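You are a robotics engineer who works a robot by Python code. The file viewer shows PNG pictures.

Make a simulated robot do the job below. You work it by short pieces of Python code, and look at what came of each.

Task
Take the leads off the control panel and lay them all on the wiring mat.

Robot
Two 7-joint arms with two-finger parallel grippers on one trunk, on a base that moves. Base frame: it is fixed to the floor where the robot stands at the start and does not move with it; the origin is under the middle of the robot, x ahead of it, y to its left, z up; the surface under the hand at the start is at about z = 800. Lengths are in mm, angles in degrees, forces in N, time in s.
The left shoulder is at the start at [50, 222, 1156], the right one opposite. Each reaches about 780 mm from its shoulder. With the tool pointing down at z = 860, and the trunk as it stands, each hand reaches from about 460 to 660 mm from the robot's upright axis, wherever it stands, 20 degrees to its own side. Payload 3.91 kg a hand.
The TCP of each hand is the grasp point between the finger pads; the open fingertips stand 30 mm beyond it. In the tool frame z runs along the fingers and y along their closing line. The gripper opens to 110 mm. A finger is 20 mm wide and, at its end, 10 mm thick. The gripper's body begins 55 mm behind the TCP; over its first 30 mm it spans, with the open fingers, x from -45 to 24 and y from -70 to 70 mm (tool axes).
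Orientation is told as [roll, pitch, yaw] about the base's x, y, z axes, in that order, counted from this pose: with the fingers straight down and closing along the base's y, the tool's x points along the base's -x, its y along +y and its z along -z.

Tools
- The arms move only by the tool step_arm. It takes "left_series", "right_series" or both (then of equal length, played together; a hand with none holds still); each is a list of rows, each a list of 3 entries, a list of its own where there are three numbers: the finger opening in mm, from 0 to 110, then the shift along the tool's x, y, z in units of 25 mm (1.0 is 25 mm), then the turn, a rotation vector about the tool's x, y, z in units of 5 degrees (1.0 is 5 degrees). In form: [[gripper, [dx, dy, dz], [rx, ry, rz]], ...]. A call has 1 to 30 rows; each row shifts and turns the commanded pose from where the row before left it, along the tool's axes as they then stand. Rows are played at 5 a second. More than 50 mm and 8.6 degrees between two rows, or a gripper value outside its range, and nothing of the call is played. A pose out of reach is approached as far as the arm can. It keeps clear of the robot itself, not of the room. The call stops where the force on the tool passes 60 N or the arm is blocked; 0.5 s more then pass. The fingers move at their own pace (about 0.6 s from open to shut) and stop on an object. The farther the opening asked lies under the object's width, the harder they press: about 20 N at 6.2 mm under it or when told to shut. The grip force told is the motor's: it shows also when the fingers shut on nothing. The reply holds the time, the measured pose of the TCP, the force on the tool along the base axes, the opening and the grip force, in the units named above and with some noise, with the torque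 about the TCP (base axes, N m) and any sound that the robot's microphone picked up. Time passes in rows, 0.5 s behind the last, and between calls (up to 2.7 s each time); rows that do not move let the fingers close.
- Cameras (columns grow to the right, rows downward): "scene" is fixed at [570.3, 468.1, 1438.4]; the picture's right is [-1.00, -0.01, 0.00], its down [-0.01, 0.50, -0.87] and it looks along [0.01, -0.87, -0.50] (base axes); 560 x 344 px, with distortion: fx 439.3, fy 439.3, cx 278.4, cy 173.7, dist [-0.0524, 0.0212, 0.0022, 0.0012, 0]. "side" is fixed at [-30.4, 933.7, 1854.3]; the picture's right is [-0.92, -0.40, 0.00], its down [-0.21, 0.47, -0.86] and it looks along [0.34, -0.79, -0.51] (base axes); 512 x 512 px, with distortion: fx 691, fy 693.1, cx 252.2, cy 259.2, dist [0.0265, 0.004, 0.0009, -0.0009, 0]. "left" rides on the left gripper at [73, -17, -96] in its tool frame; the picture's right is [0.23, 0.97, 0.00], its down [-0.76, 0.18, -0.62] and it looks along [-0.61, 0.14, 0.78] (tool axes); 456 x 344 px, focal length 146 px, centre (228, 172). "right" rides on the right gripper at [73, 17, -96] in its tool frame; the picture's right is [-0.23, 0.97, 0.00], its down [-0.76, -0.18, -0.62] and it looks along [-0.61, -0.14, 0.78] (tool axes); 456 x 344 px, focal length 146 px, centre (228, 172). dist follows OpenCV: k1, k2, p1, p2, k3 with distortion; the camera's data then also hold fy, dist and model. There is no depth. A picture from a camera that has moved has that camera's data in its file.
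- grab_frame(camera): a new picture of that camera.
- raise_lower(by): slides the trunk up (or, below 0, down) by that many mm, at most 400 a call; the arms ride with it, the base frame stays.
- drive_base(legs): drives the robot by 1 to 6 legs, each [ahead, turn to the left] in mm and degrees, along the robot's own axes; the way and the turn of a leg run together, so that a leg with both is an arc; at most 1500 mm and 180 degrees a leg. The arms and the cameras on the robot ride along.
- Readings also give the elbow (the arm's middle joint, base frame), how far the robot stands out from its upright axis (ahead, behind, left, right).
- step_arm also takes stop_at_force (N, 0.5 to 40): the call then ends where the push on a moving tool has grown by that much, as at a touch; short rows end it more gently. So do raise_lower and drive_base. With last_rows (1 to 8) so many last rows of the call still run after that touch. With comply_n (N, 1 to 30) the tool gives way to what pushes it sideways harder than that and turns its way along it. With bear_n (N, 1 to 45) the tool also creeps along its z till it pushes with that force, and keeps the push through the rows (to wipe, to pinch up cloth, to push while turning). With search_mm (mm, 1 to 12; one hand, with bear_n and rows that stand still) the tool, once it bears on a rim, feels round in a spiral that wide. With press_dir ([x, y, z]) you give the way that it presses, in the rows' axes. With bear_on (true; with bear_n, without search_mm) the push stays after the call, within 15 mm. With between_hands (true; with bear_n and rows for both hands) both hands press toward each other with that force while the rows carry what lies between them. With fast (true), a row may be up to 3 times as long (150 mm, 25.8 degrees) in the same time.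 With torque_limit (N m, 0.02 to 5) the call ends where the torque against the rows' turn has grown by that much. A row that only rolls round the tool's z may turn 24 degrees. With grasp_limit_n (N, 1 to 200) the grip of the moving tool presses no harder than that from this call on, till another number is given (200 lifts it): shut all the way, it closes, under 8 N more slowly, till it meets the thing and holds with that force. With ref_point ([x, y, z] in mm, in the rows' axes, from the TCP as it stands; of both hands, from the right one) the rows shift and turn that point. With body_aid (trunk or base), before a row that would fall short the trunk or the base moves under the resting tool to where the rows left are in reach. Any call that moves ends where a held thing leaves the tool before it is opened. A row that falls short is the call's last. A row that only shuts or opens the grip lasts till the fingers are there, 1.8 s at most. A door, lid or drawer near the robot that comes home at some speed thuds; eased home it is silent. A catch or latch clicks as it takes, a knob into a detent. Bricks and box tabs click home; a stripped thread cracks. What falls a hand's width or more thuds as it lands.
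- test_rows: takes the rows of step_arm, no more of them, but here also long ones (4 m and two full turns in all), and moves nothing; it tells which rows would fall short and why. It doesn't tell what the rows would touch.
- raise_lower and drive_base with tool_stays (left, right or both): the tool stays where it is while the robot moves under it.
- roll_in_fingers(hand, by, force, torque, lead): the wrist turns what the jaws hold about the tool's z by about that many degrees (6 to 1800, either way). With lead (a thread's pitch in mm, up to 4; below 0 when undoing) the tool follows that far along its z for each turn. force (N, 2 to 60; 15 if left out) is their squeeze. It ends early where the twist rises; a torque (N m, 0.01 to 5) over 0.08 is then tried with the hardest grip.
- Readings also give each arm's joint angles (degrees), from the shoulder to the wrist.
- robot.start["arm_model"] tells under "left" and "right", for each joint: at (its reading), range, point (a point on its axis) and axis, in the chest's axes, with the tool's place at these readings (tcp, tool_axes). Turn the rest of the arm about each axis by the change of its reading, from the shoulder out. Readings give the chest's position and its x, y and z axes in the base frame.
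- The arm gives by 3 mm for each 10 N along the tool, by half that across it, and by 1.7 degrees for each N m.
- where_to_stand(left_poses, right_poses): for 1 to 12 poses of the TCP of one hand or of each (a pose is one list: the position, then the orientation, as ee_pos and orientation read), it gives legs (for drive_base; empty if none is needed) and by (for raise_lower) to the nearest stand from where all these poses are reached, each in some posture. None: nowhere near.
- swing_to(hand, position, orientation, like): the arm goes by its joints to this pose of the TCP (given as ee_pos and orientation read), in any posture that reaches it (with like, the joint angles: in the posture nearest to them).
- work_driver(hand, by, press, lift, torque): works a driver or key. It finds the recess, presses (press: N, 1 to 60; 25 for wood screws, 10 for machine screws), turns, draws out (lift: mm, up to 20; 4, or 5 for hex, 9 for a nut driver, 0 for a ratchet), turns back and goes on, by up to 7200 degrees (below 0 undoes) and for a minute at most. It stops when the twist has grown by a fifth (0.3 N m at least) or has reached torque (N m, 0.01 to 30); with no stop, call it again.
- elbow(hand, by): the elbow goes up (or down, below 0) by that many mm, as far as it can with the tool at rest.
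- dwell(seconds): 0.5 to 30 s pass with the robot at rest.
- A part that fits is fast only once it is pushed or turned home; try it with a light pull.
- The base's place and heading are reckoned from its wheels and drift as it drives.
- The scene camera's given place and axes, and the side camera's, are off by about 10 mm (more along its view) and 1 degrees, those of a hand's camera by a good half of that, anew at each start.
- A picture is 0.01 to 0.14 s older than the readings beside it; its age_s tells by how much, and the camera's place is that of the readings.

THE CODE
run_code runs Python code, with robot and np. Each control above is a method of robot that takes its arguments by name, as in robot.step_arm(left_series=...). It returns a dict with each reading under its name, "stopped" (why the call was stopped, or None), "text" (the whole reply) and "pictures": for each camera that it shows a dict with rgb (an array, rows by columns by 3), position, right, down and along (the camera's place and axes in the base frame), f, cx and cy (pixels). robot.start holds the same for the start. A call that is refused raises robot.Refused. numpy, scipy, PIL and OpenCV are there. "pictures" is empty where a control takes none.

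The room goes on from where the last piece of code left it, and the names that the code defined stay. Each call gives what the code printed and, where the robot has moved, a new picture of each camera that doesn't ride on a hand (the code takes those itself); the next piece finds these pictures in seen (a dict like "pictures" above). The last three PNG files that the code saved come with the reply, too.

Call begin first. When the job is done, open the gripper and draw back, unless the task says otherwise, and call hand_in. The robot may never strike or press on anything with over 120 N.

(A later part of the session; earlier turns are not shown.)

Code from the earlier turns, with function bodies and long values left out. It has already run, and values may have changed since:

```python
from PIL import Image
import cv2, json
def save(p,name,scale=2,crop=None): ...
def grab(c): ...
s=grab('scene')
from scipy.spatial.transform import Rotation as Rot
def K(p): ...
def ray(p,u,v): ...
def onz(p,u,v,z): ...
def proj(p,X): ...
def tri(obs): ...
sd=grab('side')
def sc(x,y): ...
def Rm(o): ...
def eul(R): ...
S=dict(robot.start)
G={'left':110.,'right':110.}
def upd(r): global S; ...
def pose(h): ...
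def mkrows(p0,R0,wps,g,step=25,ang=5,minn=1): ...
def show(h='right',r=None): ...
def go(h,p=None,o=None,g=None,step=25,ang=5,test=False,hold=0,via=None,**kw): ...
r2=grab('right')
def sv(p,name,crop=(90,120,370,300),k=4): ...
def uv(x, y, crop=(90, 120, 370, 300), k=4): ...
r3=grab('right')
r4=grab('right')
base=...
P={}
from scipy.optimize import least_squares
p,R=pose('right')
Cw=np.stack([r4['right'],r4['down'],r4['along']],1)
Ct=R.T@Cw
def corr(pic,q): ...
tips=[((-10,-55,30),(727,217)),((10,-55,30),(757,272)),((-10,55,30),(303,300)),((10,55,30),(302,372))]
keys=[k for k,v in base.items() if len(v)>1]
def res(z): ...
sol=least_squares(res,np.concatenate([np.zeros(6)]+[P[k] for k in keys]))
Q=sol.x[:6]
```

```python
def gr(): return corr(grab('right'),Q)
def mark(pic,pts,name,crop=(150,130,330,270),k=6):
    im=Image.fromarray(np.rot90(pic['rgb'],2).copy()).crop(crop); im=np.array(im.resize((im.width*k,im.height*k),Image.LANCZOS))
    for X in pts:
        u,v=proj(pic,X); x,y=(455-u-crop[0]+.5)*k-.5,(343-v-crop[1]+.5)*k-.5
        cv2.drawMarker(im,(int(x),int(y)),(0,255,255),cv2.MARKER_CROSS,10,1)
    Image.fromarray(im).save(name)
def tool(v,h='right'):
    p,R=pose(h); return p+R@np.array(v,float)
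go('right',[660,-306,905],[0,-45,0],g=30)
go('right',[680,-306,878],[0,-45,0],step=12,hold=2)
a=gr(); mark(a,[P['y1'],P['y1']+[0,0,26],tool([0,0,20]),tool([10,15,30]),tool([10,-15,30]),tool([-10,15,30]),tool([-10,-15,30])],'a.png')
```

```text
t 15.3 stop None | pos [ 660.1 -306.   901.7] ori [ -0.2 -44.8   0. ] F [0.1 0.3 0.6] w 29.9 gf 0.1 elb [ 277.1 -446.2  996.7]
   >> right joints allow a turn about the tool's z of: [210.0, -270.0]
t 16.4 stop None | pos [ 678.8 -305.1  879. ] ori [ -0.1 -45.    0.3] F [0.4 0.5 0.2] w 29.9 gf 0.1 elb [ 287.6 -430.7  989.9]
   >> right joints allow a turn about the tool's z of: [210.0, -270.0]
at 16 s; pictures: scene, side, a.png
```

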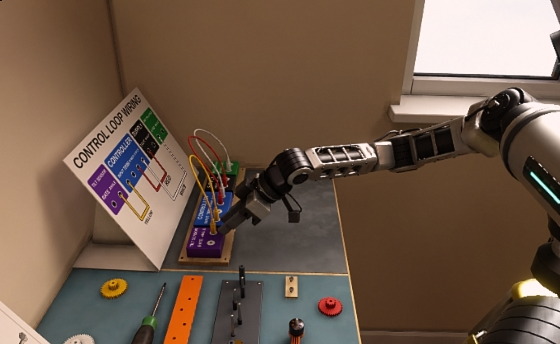

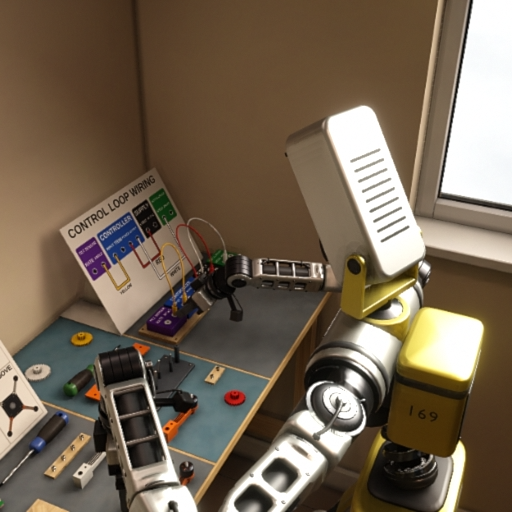

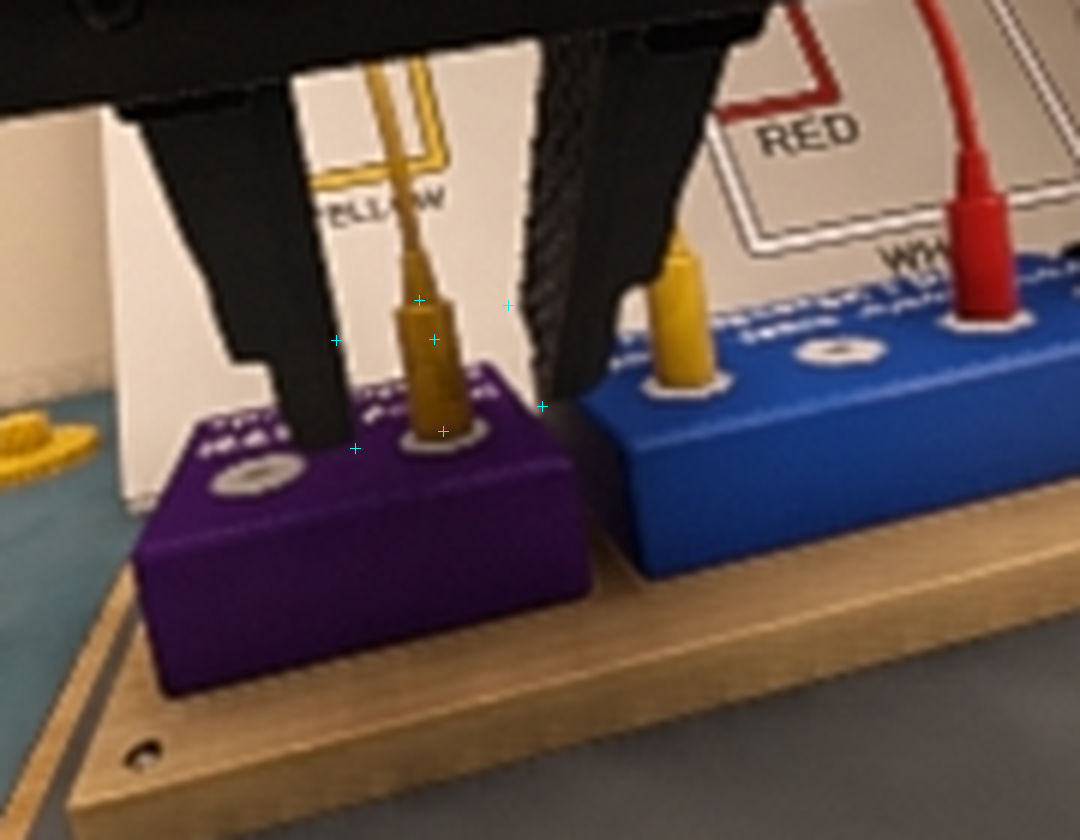

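```python
go('right',[709,-306,872],[0,-45,0],step=8,hold=2,stop_at_force=6)
a=gr(); mark(a,[P['y1'],P['y1']+[0,0,26],tool([0,0,20])],'a.png')
s=grab('scene'); save(s,'s.png',6,(170,150,300,270))
```

```text
t 18.2 stop None | pos [ 709.8 -307.6  870.7] ori [ -0.1 -45.    0.2] F [ 0.3  0.  -1.3] w 29.9 gf 0.1 elb [ 311.2 -415.2  984.5]
   >> right joints allow a turn about the tool's z of: [210.0, -270.0]
at 18 s; pictures: scene, side, a.png, s.png
```

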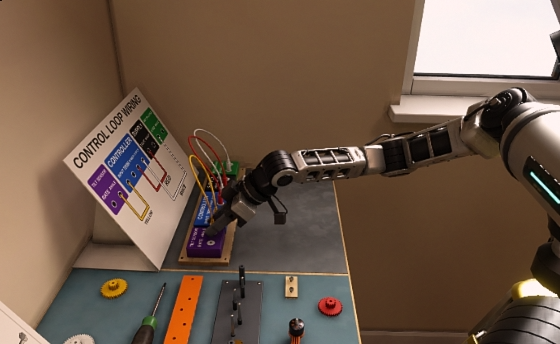

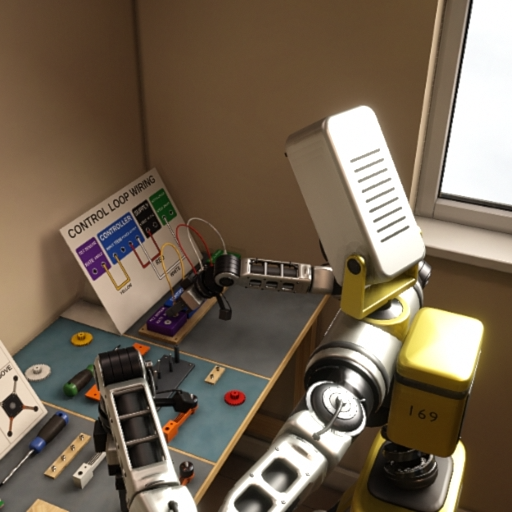

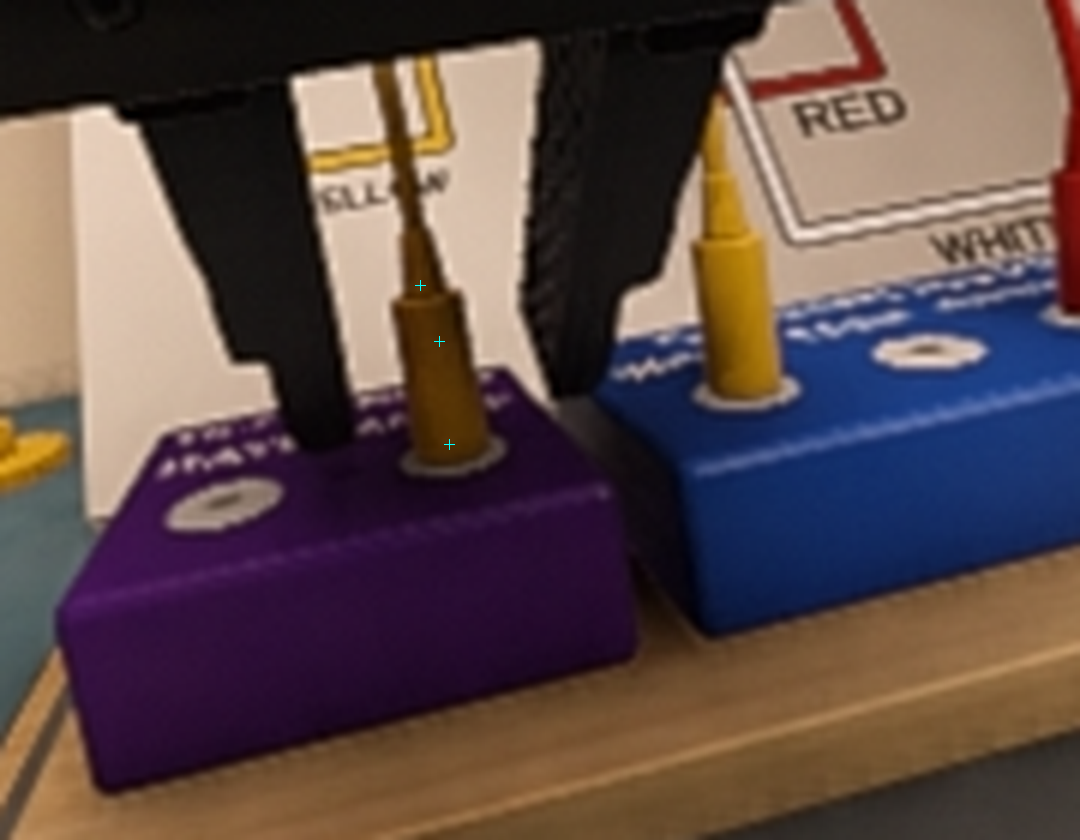

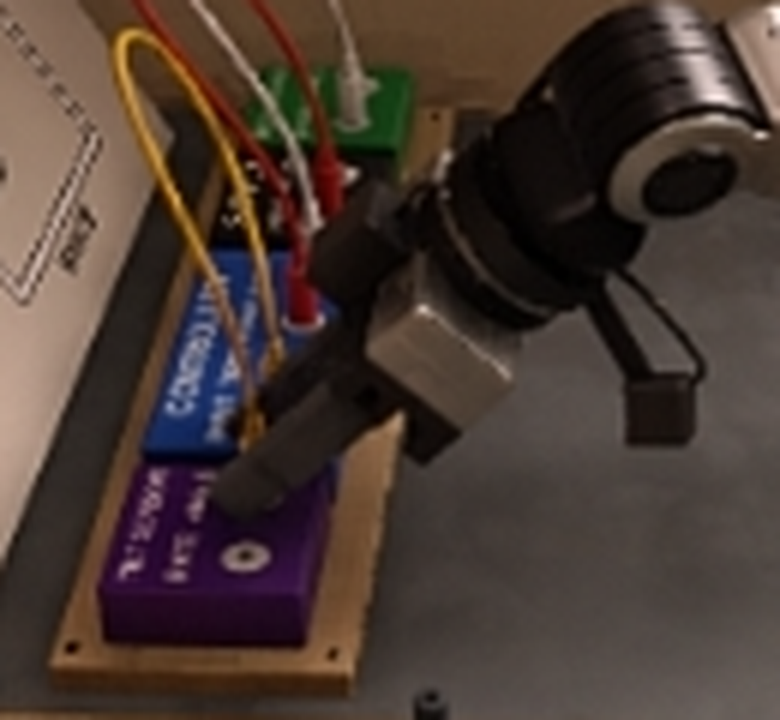

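```python
def grip(g,n=3,h='right',**kw):
    G[h]=g; upd(robot.step_arm(**{h+'_series':[[float(g),[0,0,0],[0,0,0]]]*n},**kw)); show(h)
def rel(d,h='right',**kw):
    return go(h,pose(h)[0]+np.array(d,float),None,**kw)
grip(0)
for i in range(3): rel([0,0,4],step=2,stop_at_force=25)
a=gr(); mark(a,[P['y1'],P['y1']+[0,0,26],tool([0,0,20])],'a.png')
```

```text
t 19.2 stop None | pos [ 709.3 -305.8  871.8] ori [  0.2 -44.8   0.1] F [-0.4  2.6  0.3] w 10.3 gf 19.7 elb [ 311.2 -415.2  984.5]
   >> right joints allow a turn about the tool's z of: [210.0, -270.0]
t 19.9 stop None | pos [ 709.5 -305.7  871.8] ori [  0.1 -44.6   0.1] F [ 1.2  2.  -5.9] w 10.3 gf 20.3 elb [ 311.2 -415.2  984.5]
   >> right joints allow a turn about the tool's z of: [210.0, -270.0]
t 20.8 stop None | pos [ 710.2 -306.6  873.5] ori [  0.2 -44.3   0. ] F [ 3.7  2.8 -9.1] w 10.3 gf 20.2 elb [ 308.4 -415.2  982.8]
   >> right joints allow a turn about the tool's z of: [210.0, -270.0]
t 21.7 stop None | pos [ 709.4 -307.1  884.1] ori [  0.  -45.    0.1] F [0.6 0.5 0.5] w 10.9 gf 19.8 elb [ 307.7 -415.4  984.8]
   >> right joints allow a turn about the tool's z of: [210.0, -270.0]
at 22 s; pictures: scene, side, a.png
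```

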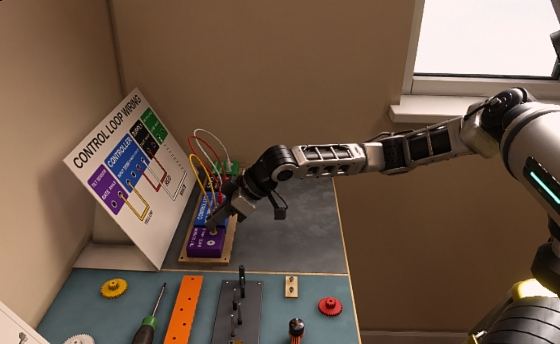

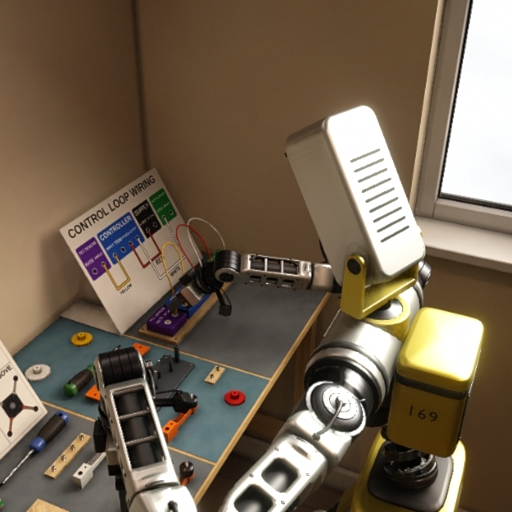

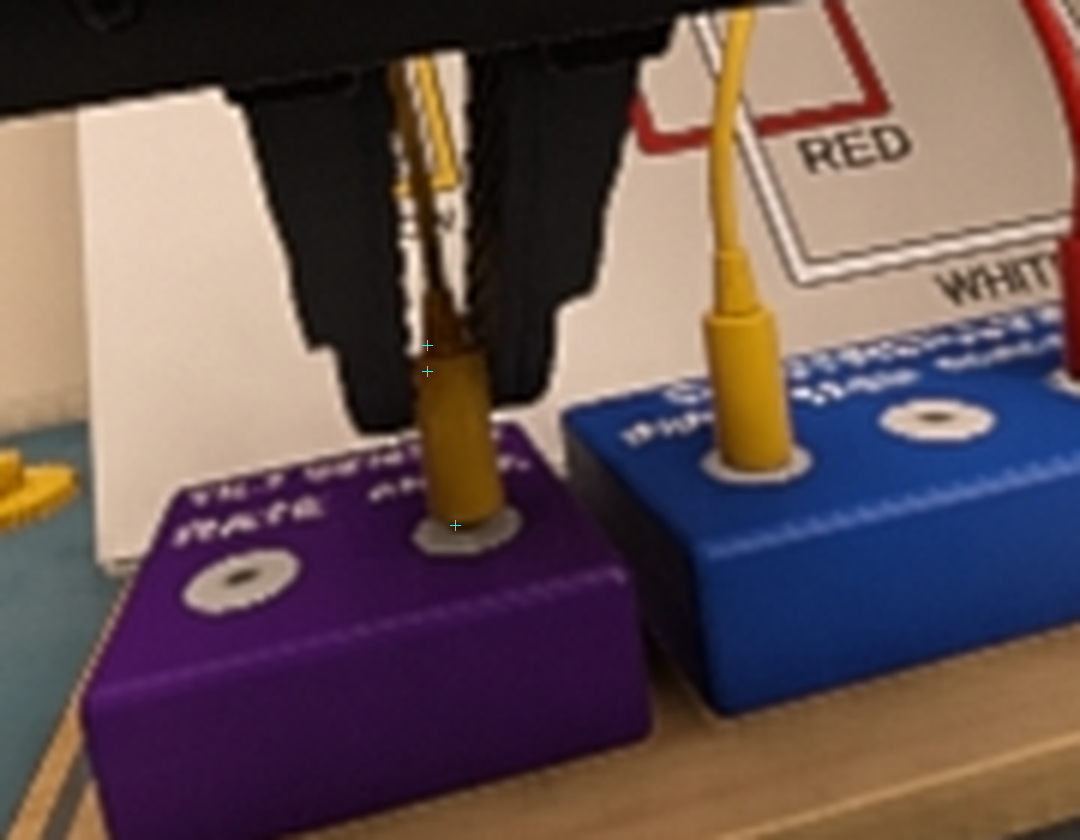

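```python
rel([0,0,4],step=2,stop_at_force=25)
a=gr(); mark(a,[P['y1'],P['y1']+[0,0,26],tool([0,0,20])],'a.png')
s=grab('scene'); save(s,'s.png',6,(170,150,300,270))
```

```text
t 22.5 stop None | pos [ 709.6 -307.1  884.1] ori [  0.1 -44.7   0.2] F [ 0.1  2.2 -4.6] w 10.5 gf 20.0 elb [ 312.1 -415.9  987.8]
   >> right joints allow a turn about the tool's z of: [210.0, -270.0]
at 22 s; pictures: scene, side, a.png, s.png
```

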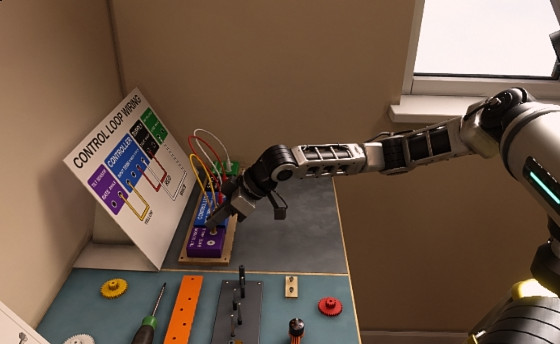

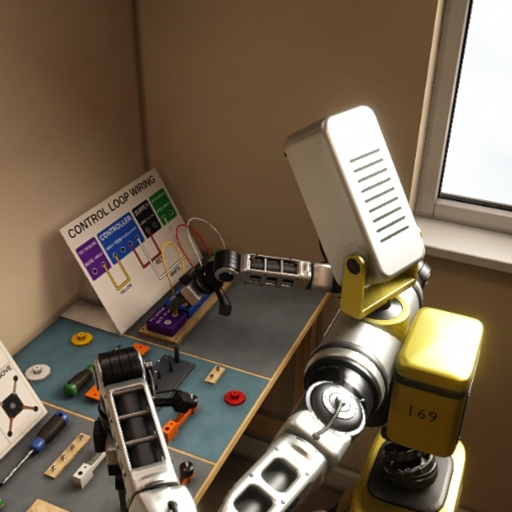

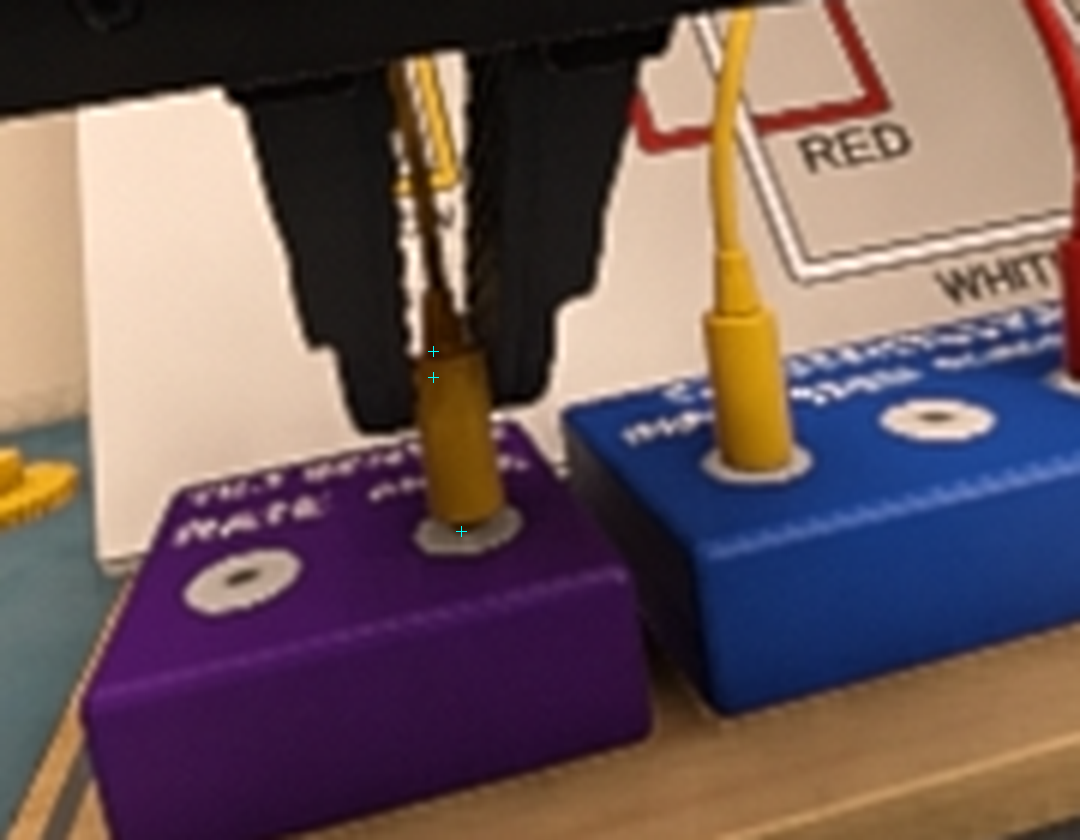

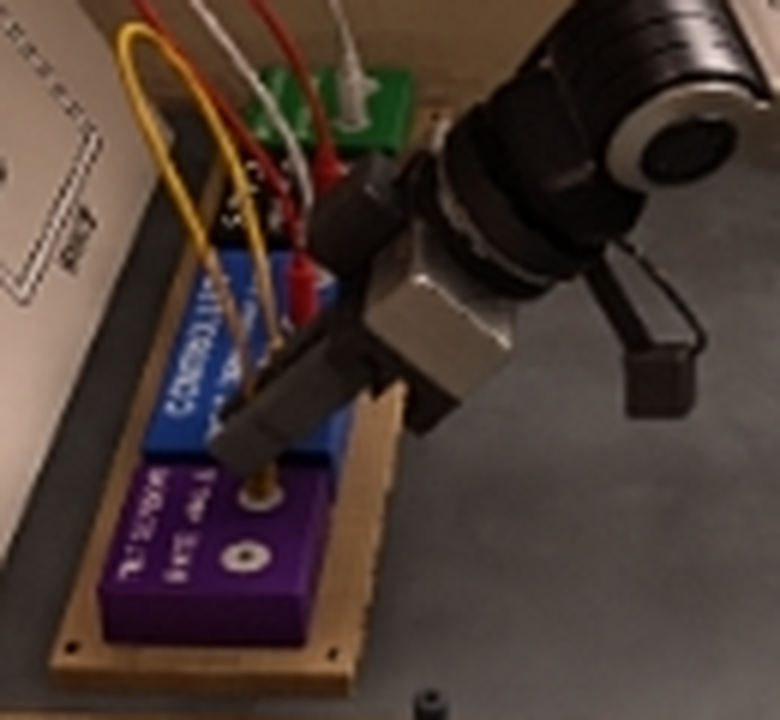

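```python
rel([0,0,-4],step=2)
grip(24)
go('right',[711,-305.5,871],[0,-45,0],step=5,hold=2,stop_at_force=6)
a=gr(); mark(a,[P['y1'],P['y1']+[0,0,26],tool([0,0,20])],'a.png')
grip(0,5)
b=gr(); mark(b,[P['y1'],P['y1']+[0,0,26],tool([0,0,20])],'b.png')
```

```text
t 23.1 stop None | pos [ 709.5 -306.9  884.2] ori [  0.1 -44.8   0.2] F [-1.   2.3  0.4] w 10.5 gf 20.0 elb [ 312.1 -415.9  987.8]
   >> right joints allow a turn about the tool's z of: [210.0, -270.0]
t 24.1 stop None | pos [ 708.2 -306.9  883. ] ori [ -0.1 -44.9  -0.2] F [ 0.3 -0.7 -0.3] w 24.0 gf 0.1 elb [ 308.9 -418.6  984.3]
   >> right joints allow a turn about the tool's z of: [210.0, -270.0]
t 25.3 stop None | pos [ 713.8 -305.4  870.8] ori [ -0.1 -44.9  -0.2] F [0.  0.6 0.1] w 24.0 gf 0.1 elb [ 311.2 -411.   981.6]
   >> right joints allow a turn about the tool's z of: [210.0, -270.0]
t 26.7 stop None | pos [ 713.9 -305.6  871.1] ori [  0.  -44.9   0.4] F [ 0.6 -0.3  0.9] w 10.4 gf 20.3 elb [ 310.2 -412.6  982.1]
   >> right joints allow a turn about the tool's z of: [210.0, -270.0]
at 27 s; pictures: scene, side, a.png, b.png
```

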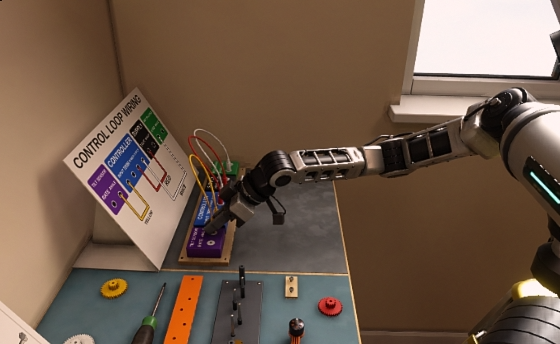

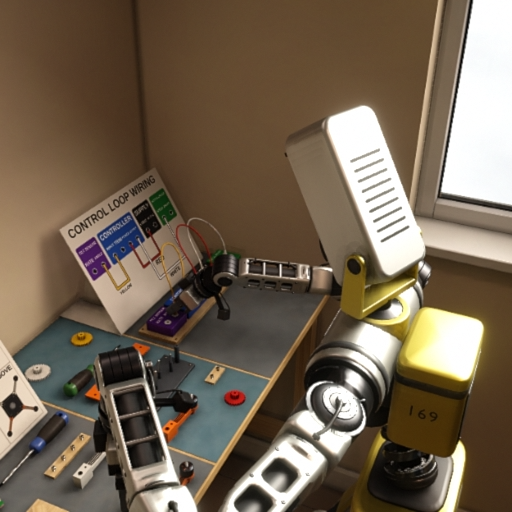

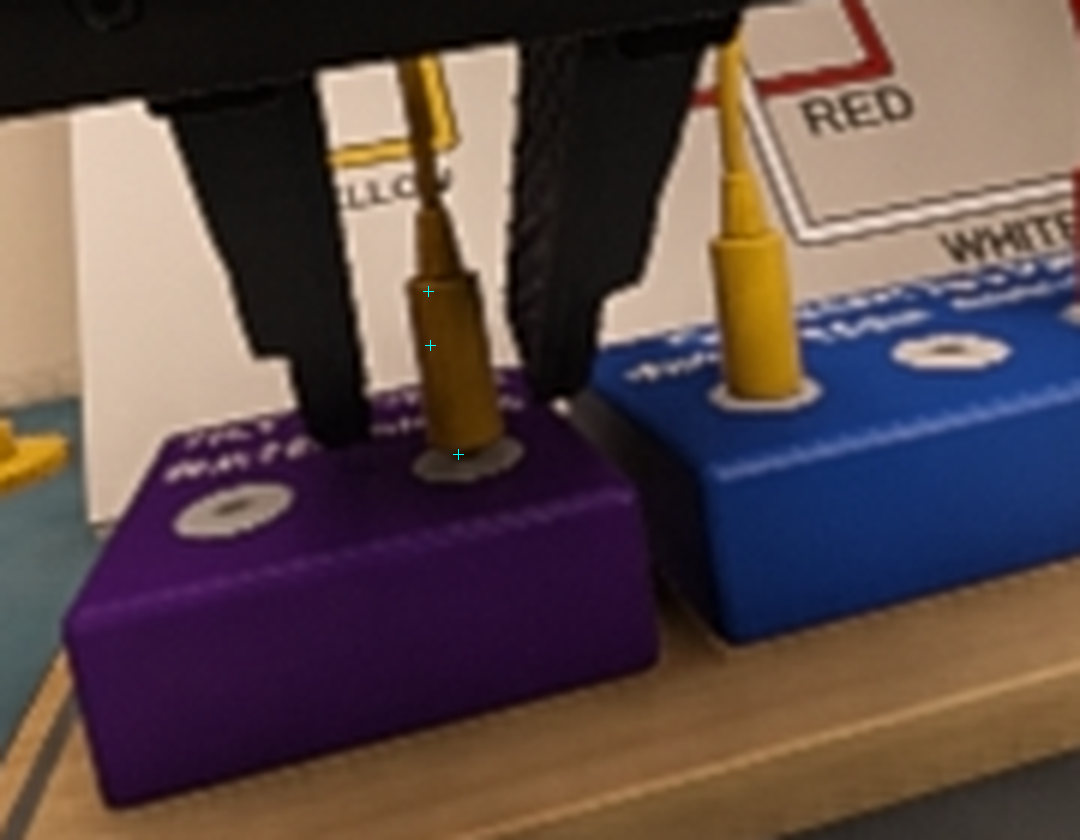

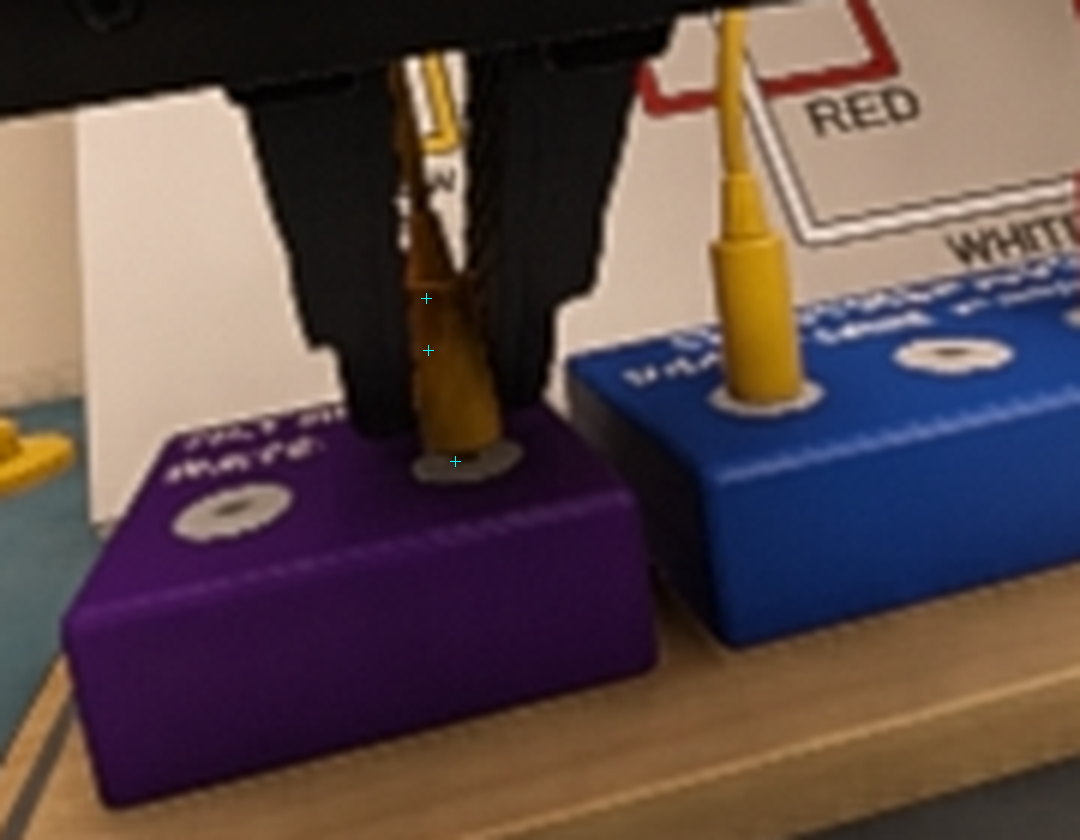

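```python
def strip(pics,name,crop=(195,140,255,230),k=4):
    ims=[np.array(Image.fromarray(np.rot90(p['rgb'],2).copy()).crop(crop).resize(((crop[2]-crop[0])*k,(crop[3]-crop[1])*k),Image.LANCZOS)) for p in pics]
    im=np.hstack(ims); im=(255*(im/255.)**0.7).astype(np.uint8)
    Image.fromarray(im).save(name)
ps=[gr()]
for i in range(4):
    rel([0,0,3],step=1.5,stop_at_force=25,hold=2); ps.append(gr()); print(S['right_moment'])
strip(ps,'a.png')
```

```text
t 27.7 stop None | pos [ 714.  -305.7  871.1] ori [ -0.1 -44.7   0.5] F [ 1.   0.6 -5.7] w 10.3 gf 20.0 elb [ 310.2 -412.6  982.1]
   >> right joints allow a turn about the tool's z of: [210.0, -270.0]
[-0.02, -0.01, -0.02]
t 29.3 stop None | pos [ 711.7 -306.3  877.6] ori [  0.1 -45.3   0.4] F [ 1.1 -0.3  2.8] w 10.1 gf 19.7 elb [ 312.  -415.8  981.8]
   >> right joints allow a turn about the tool's z of: [210.0, -270.0]
   >> heard: pop
[0.0, -0.07, -0.01]
t 30.3 stop None | pos [ 713.3 -307.   879.9] ori [  0.1 -45.3   0.4] F [ 4.3 -0.3 -1. ] w 10.1 gf 19.9 elb [ 309.5 -417.1  983.1]
   >> right joints allow a turn about the tool's z of: [210.0, -270.0]
[0.01, -0.16, 0.01]
t 32.1 stop None | pos [ 714.1 -305.2  884.6] ori [  0.  -44.9   0.5] F [ 0.5 -0.4 -0.6] w 10.1 gf 20.1 elb [ 311.5 -413.   984.3]
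   >> right joints allow a turn about the tool's z of: [210.0, -270.0]
[0.03, 0.0, 0.01]
at 32 s; pictures: scene, side, a.png
```

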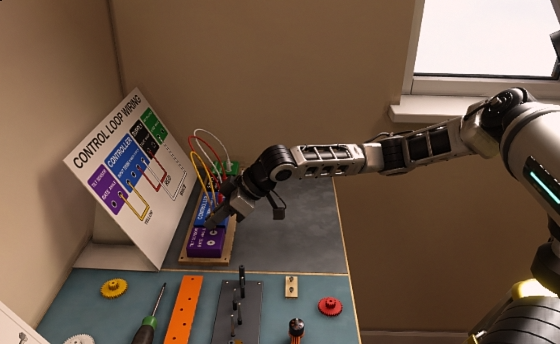

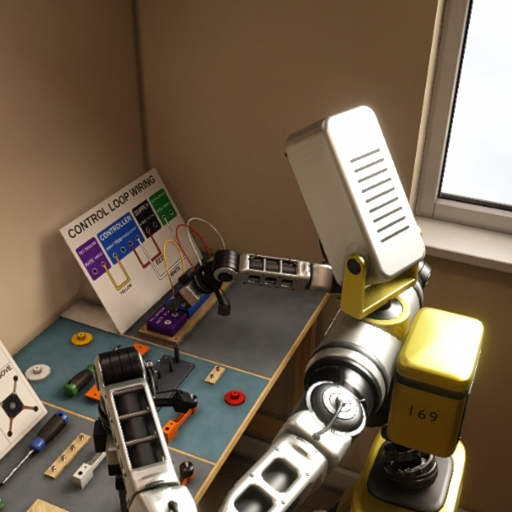

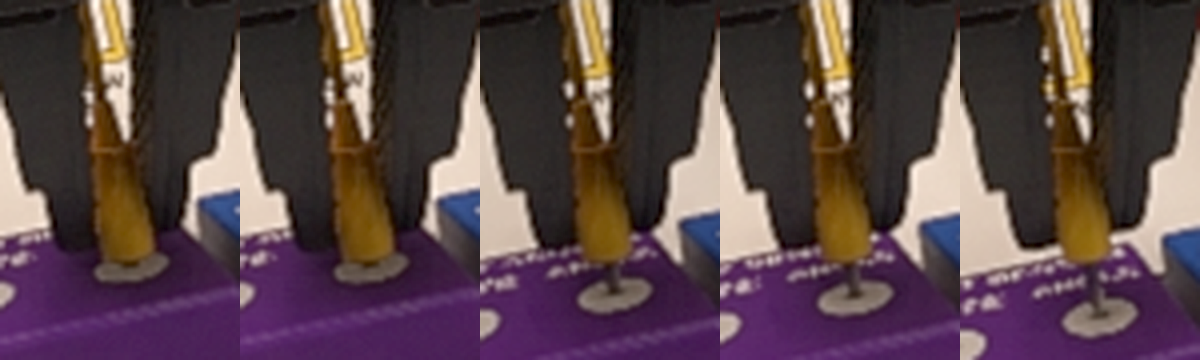

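```python
rel([0,0,22],step=4,stop_at_force=10)
a=gr(); mark(a,[P['y1']],'a.png')
go('right',[640,-300,905],[0,-45,0],step=10,stop_at_force=6)
def look(c1=(150,110,360,300),k1=4,c2=(130,200,340,380),k2=4):
    global s,sd
    s=grab('scene'); sd=grab('side')
    A=Image.fromarray(s['rgb']).crop(c1); A=A.resize((A.width*k1,A.height*k1),Image.LANCZOS)
    B=Image.fromarray(sd['rgb']).crop(c2); B=B.resize((B.width*k2,B.height*k2),Image.LANCZOS)
    im=Image.new('RGB',(A.width+B.width,max(A.height,B.height))); im.paste(A,(0,0)); im.paste(B,(A.width,0))
    im=(255*(np.array(im)/255.)**0.8).astype(np.uint8)
    Image.fromarray(im).save('look.png')
def us(x,y): return 150+(x+.5)/4-.5,110+(y+.5)/4-.5
def ud(x,y): return 130+(x-840+.5)/4-.5,200+(y+.5)/4-.5
look()
```

```text
t 33.6 stop None | pos [ 710.9 -304.3  906.3] ori [  0.  -44.9   0.5] F [-0.2 -0.9 -0.6] w 10.1 gf 19.5 elb [ 314.9 -418.3  991.8]
   >> right joints allow a turn about the tool's z of: [210.0, -260.0]
t 36.8 stop None | pos [ 641.  -300.5  906. ] ori [  0.1 -45.   -0.2] F [-0.2 -0.3  0.6] w 10.1 gf 20.2 elb [ 265.3 -455.4  995.1]
   >> right joints allow a turn about the tool's z of: [190.0, -240.0]
at 37 s; pictures: scene, side, a.png, look.png
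```

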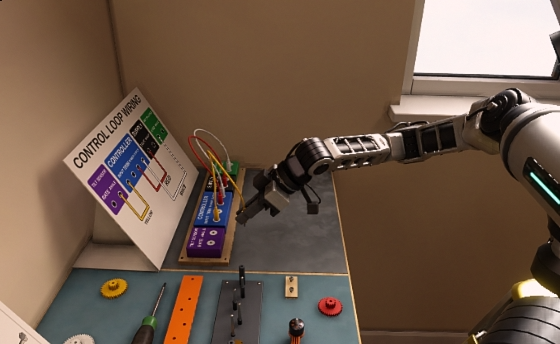

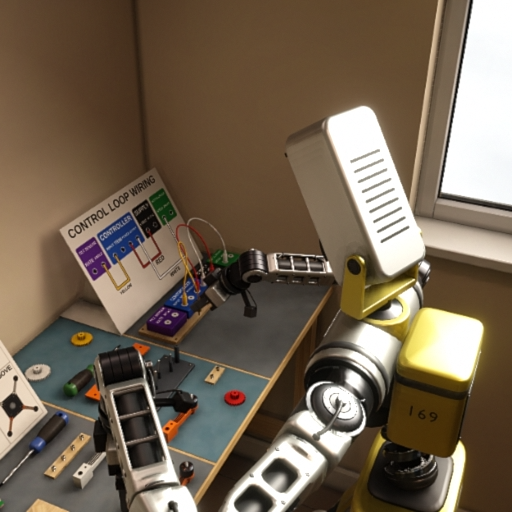

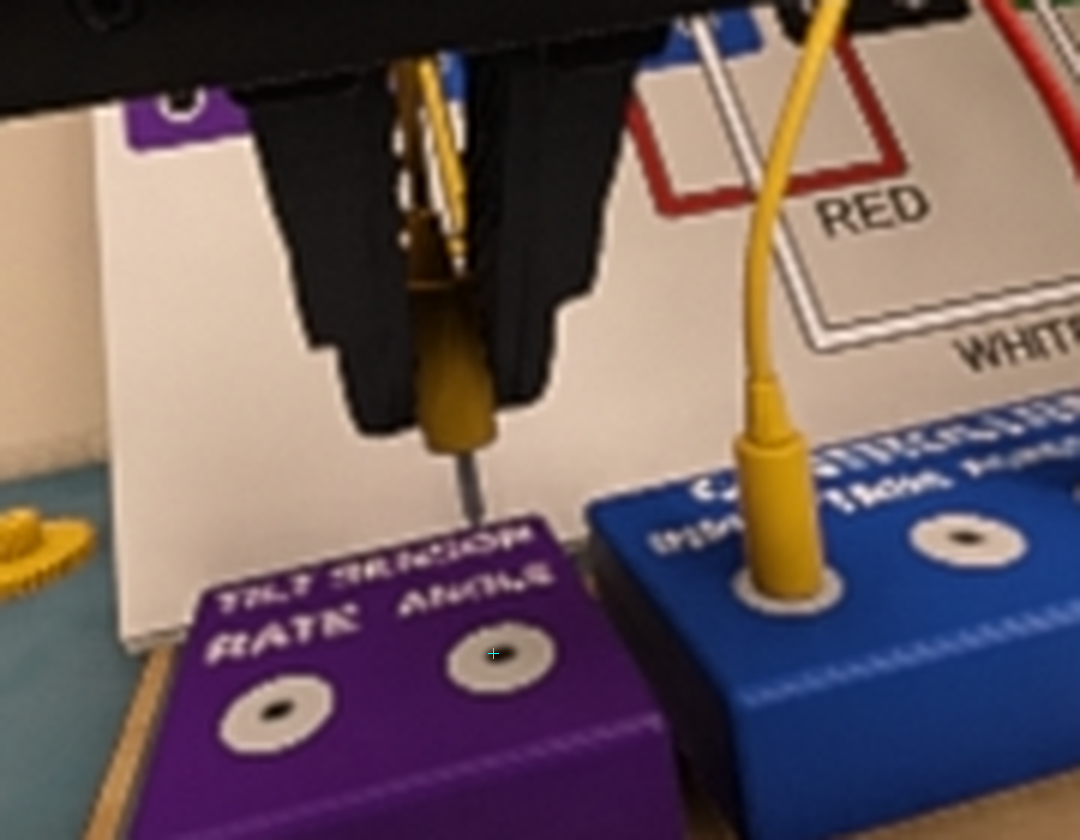

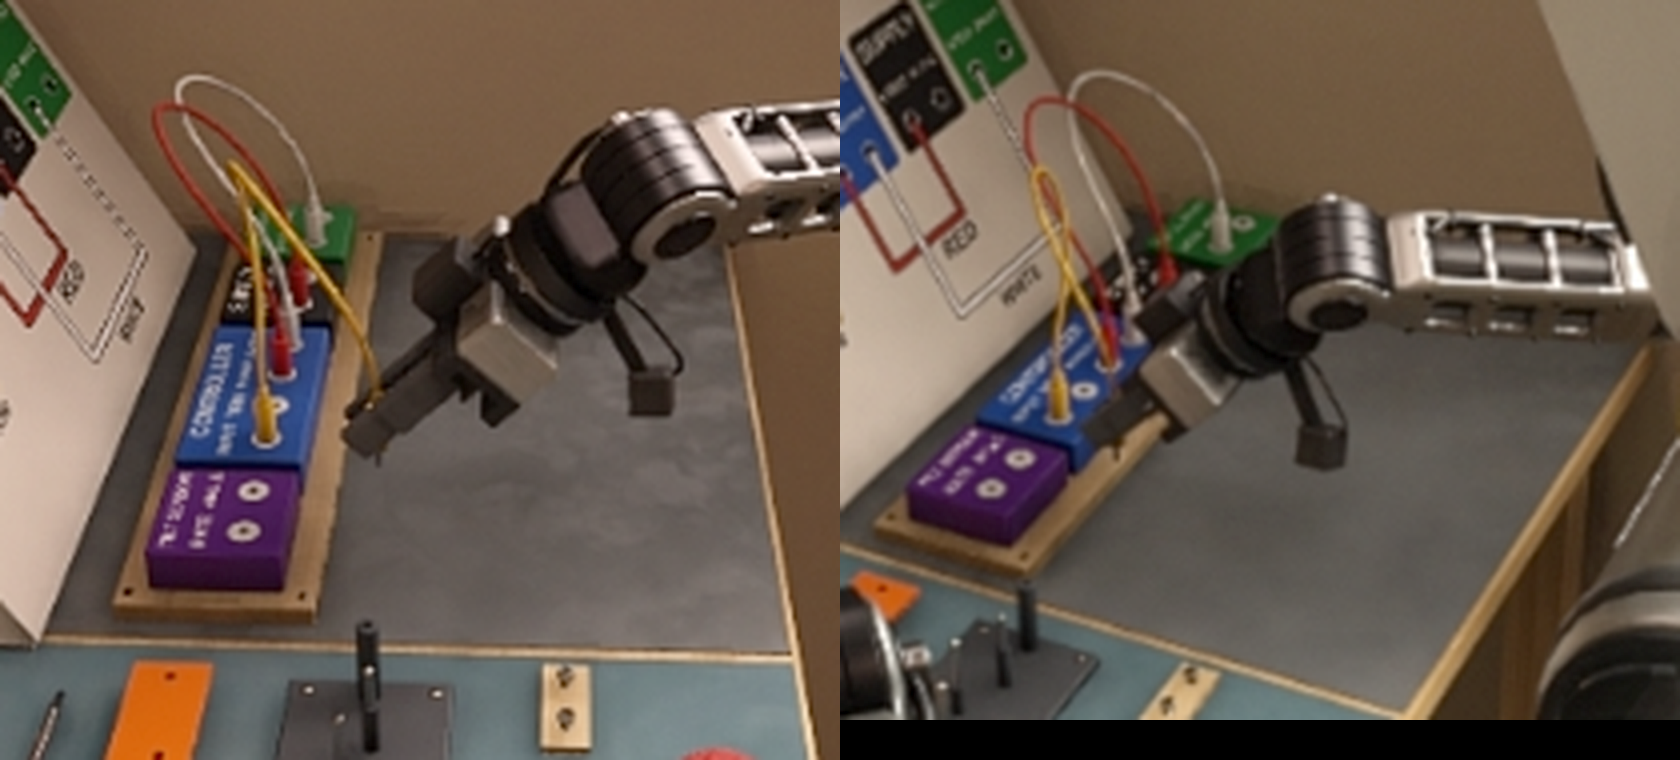

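```python
go('right',[625,-275,860],[0,-15,0],test=True)
go('right',[625,-275,860],[0,-15,0],step=12)
rel([0,0,-20],step=2,stop_at_force=2.5)
look()
```

```text
every row is in reach
t 38.6 stop None | pos [ 625.  -275.4  859.1] ori [  0.  -15.1  -0.1] F [0.4 0.2 0.4] w 10.1 gf 20.4 elb [ 325.5 -413.2  995.4]
   >> right joints allow a turn about the tool's z of: [200.0, -210.0]
t 41.3 stop stopped in row 10 (right hand): the force on the tool changed by as much as was asked; the commanded pose now lies on the row's line, as far along as the tool got | pos [ 625.8 -277.1  841.7] ori [  0.  -15.2   0. ] F [-0.6  0.6  0.1] w 10.1 gf 19.9 elb [ 319.9 -410.9  987. ]
   >> right joints allow a turn about the tool's z of: [200.0, -210.0]
   >> stopped in row 10 (right hand): the force on the tool changed by as much as was asked; the commanded pose now lies on the row's line, as far along as the tool got
at 41 s; pictures: scene, side, look.png
```

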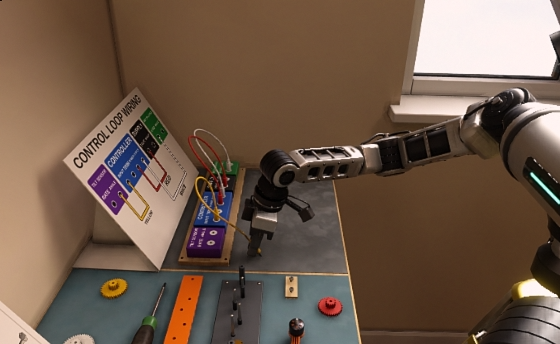

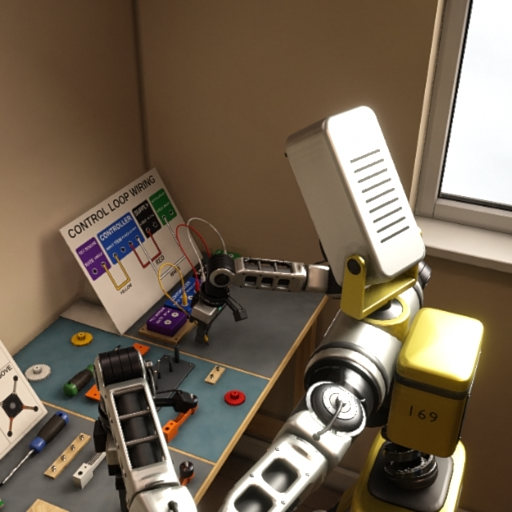

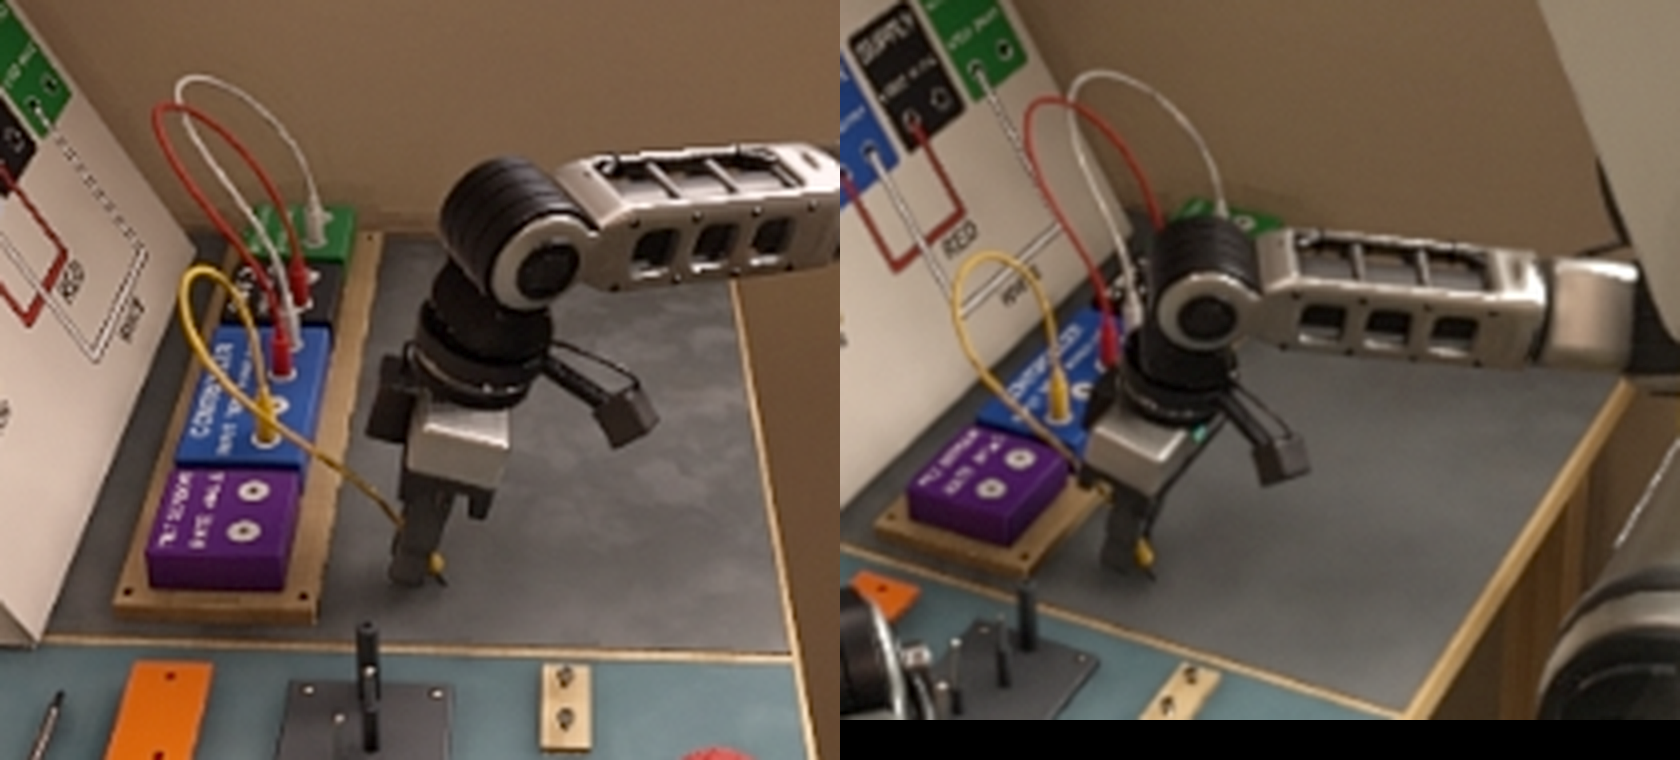

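```python
grip(36,4)
go('right',[595,-277,900],[0,-25,0],step=12)
look()
a=gr(); sv(a,'a.png')
```

```text
t 42.5 stop None | pos [ 625.7 -277.1  841.6] ori [  0.  -15.2   0. ] F [0.9 0.4 0.9] w 35.9 gf 0.1 elb [ 319.9 -410.9  987. ]
   >> right joints allow a turn about the tool's z of: [200.0, -210.0]
t 44.1 stop None | pos [ 595.6 -275.   899.6] ori [  0. -25.   0.] F [-0.7  0.5 -0.4] w 35.9 gf 0.2 elb [ 292.7 -443.2 1002. ]
   >> right joints allow a turn about the tool's z of: [200.0, -220.0]
at 44 s; pictures: scene, side, look.png, a.png
```

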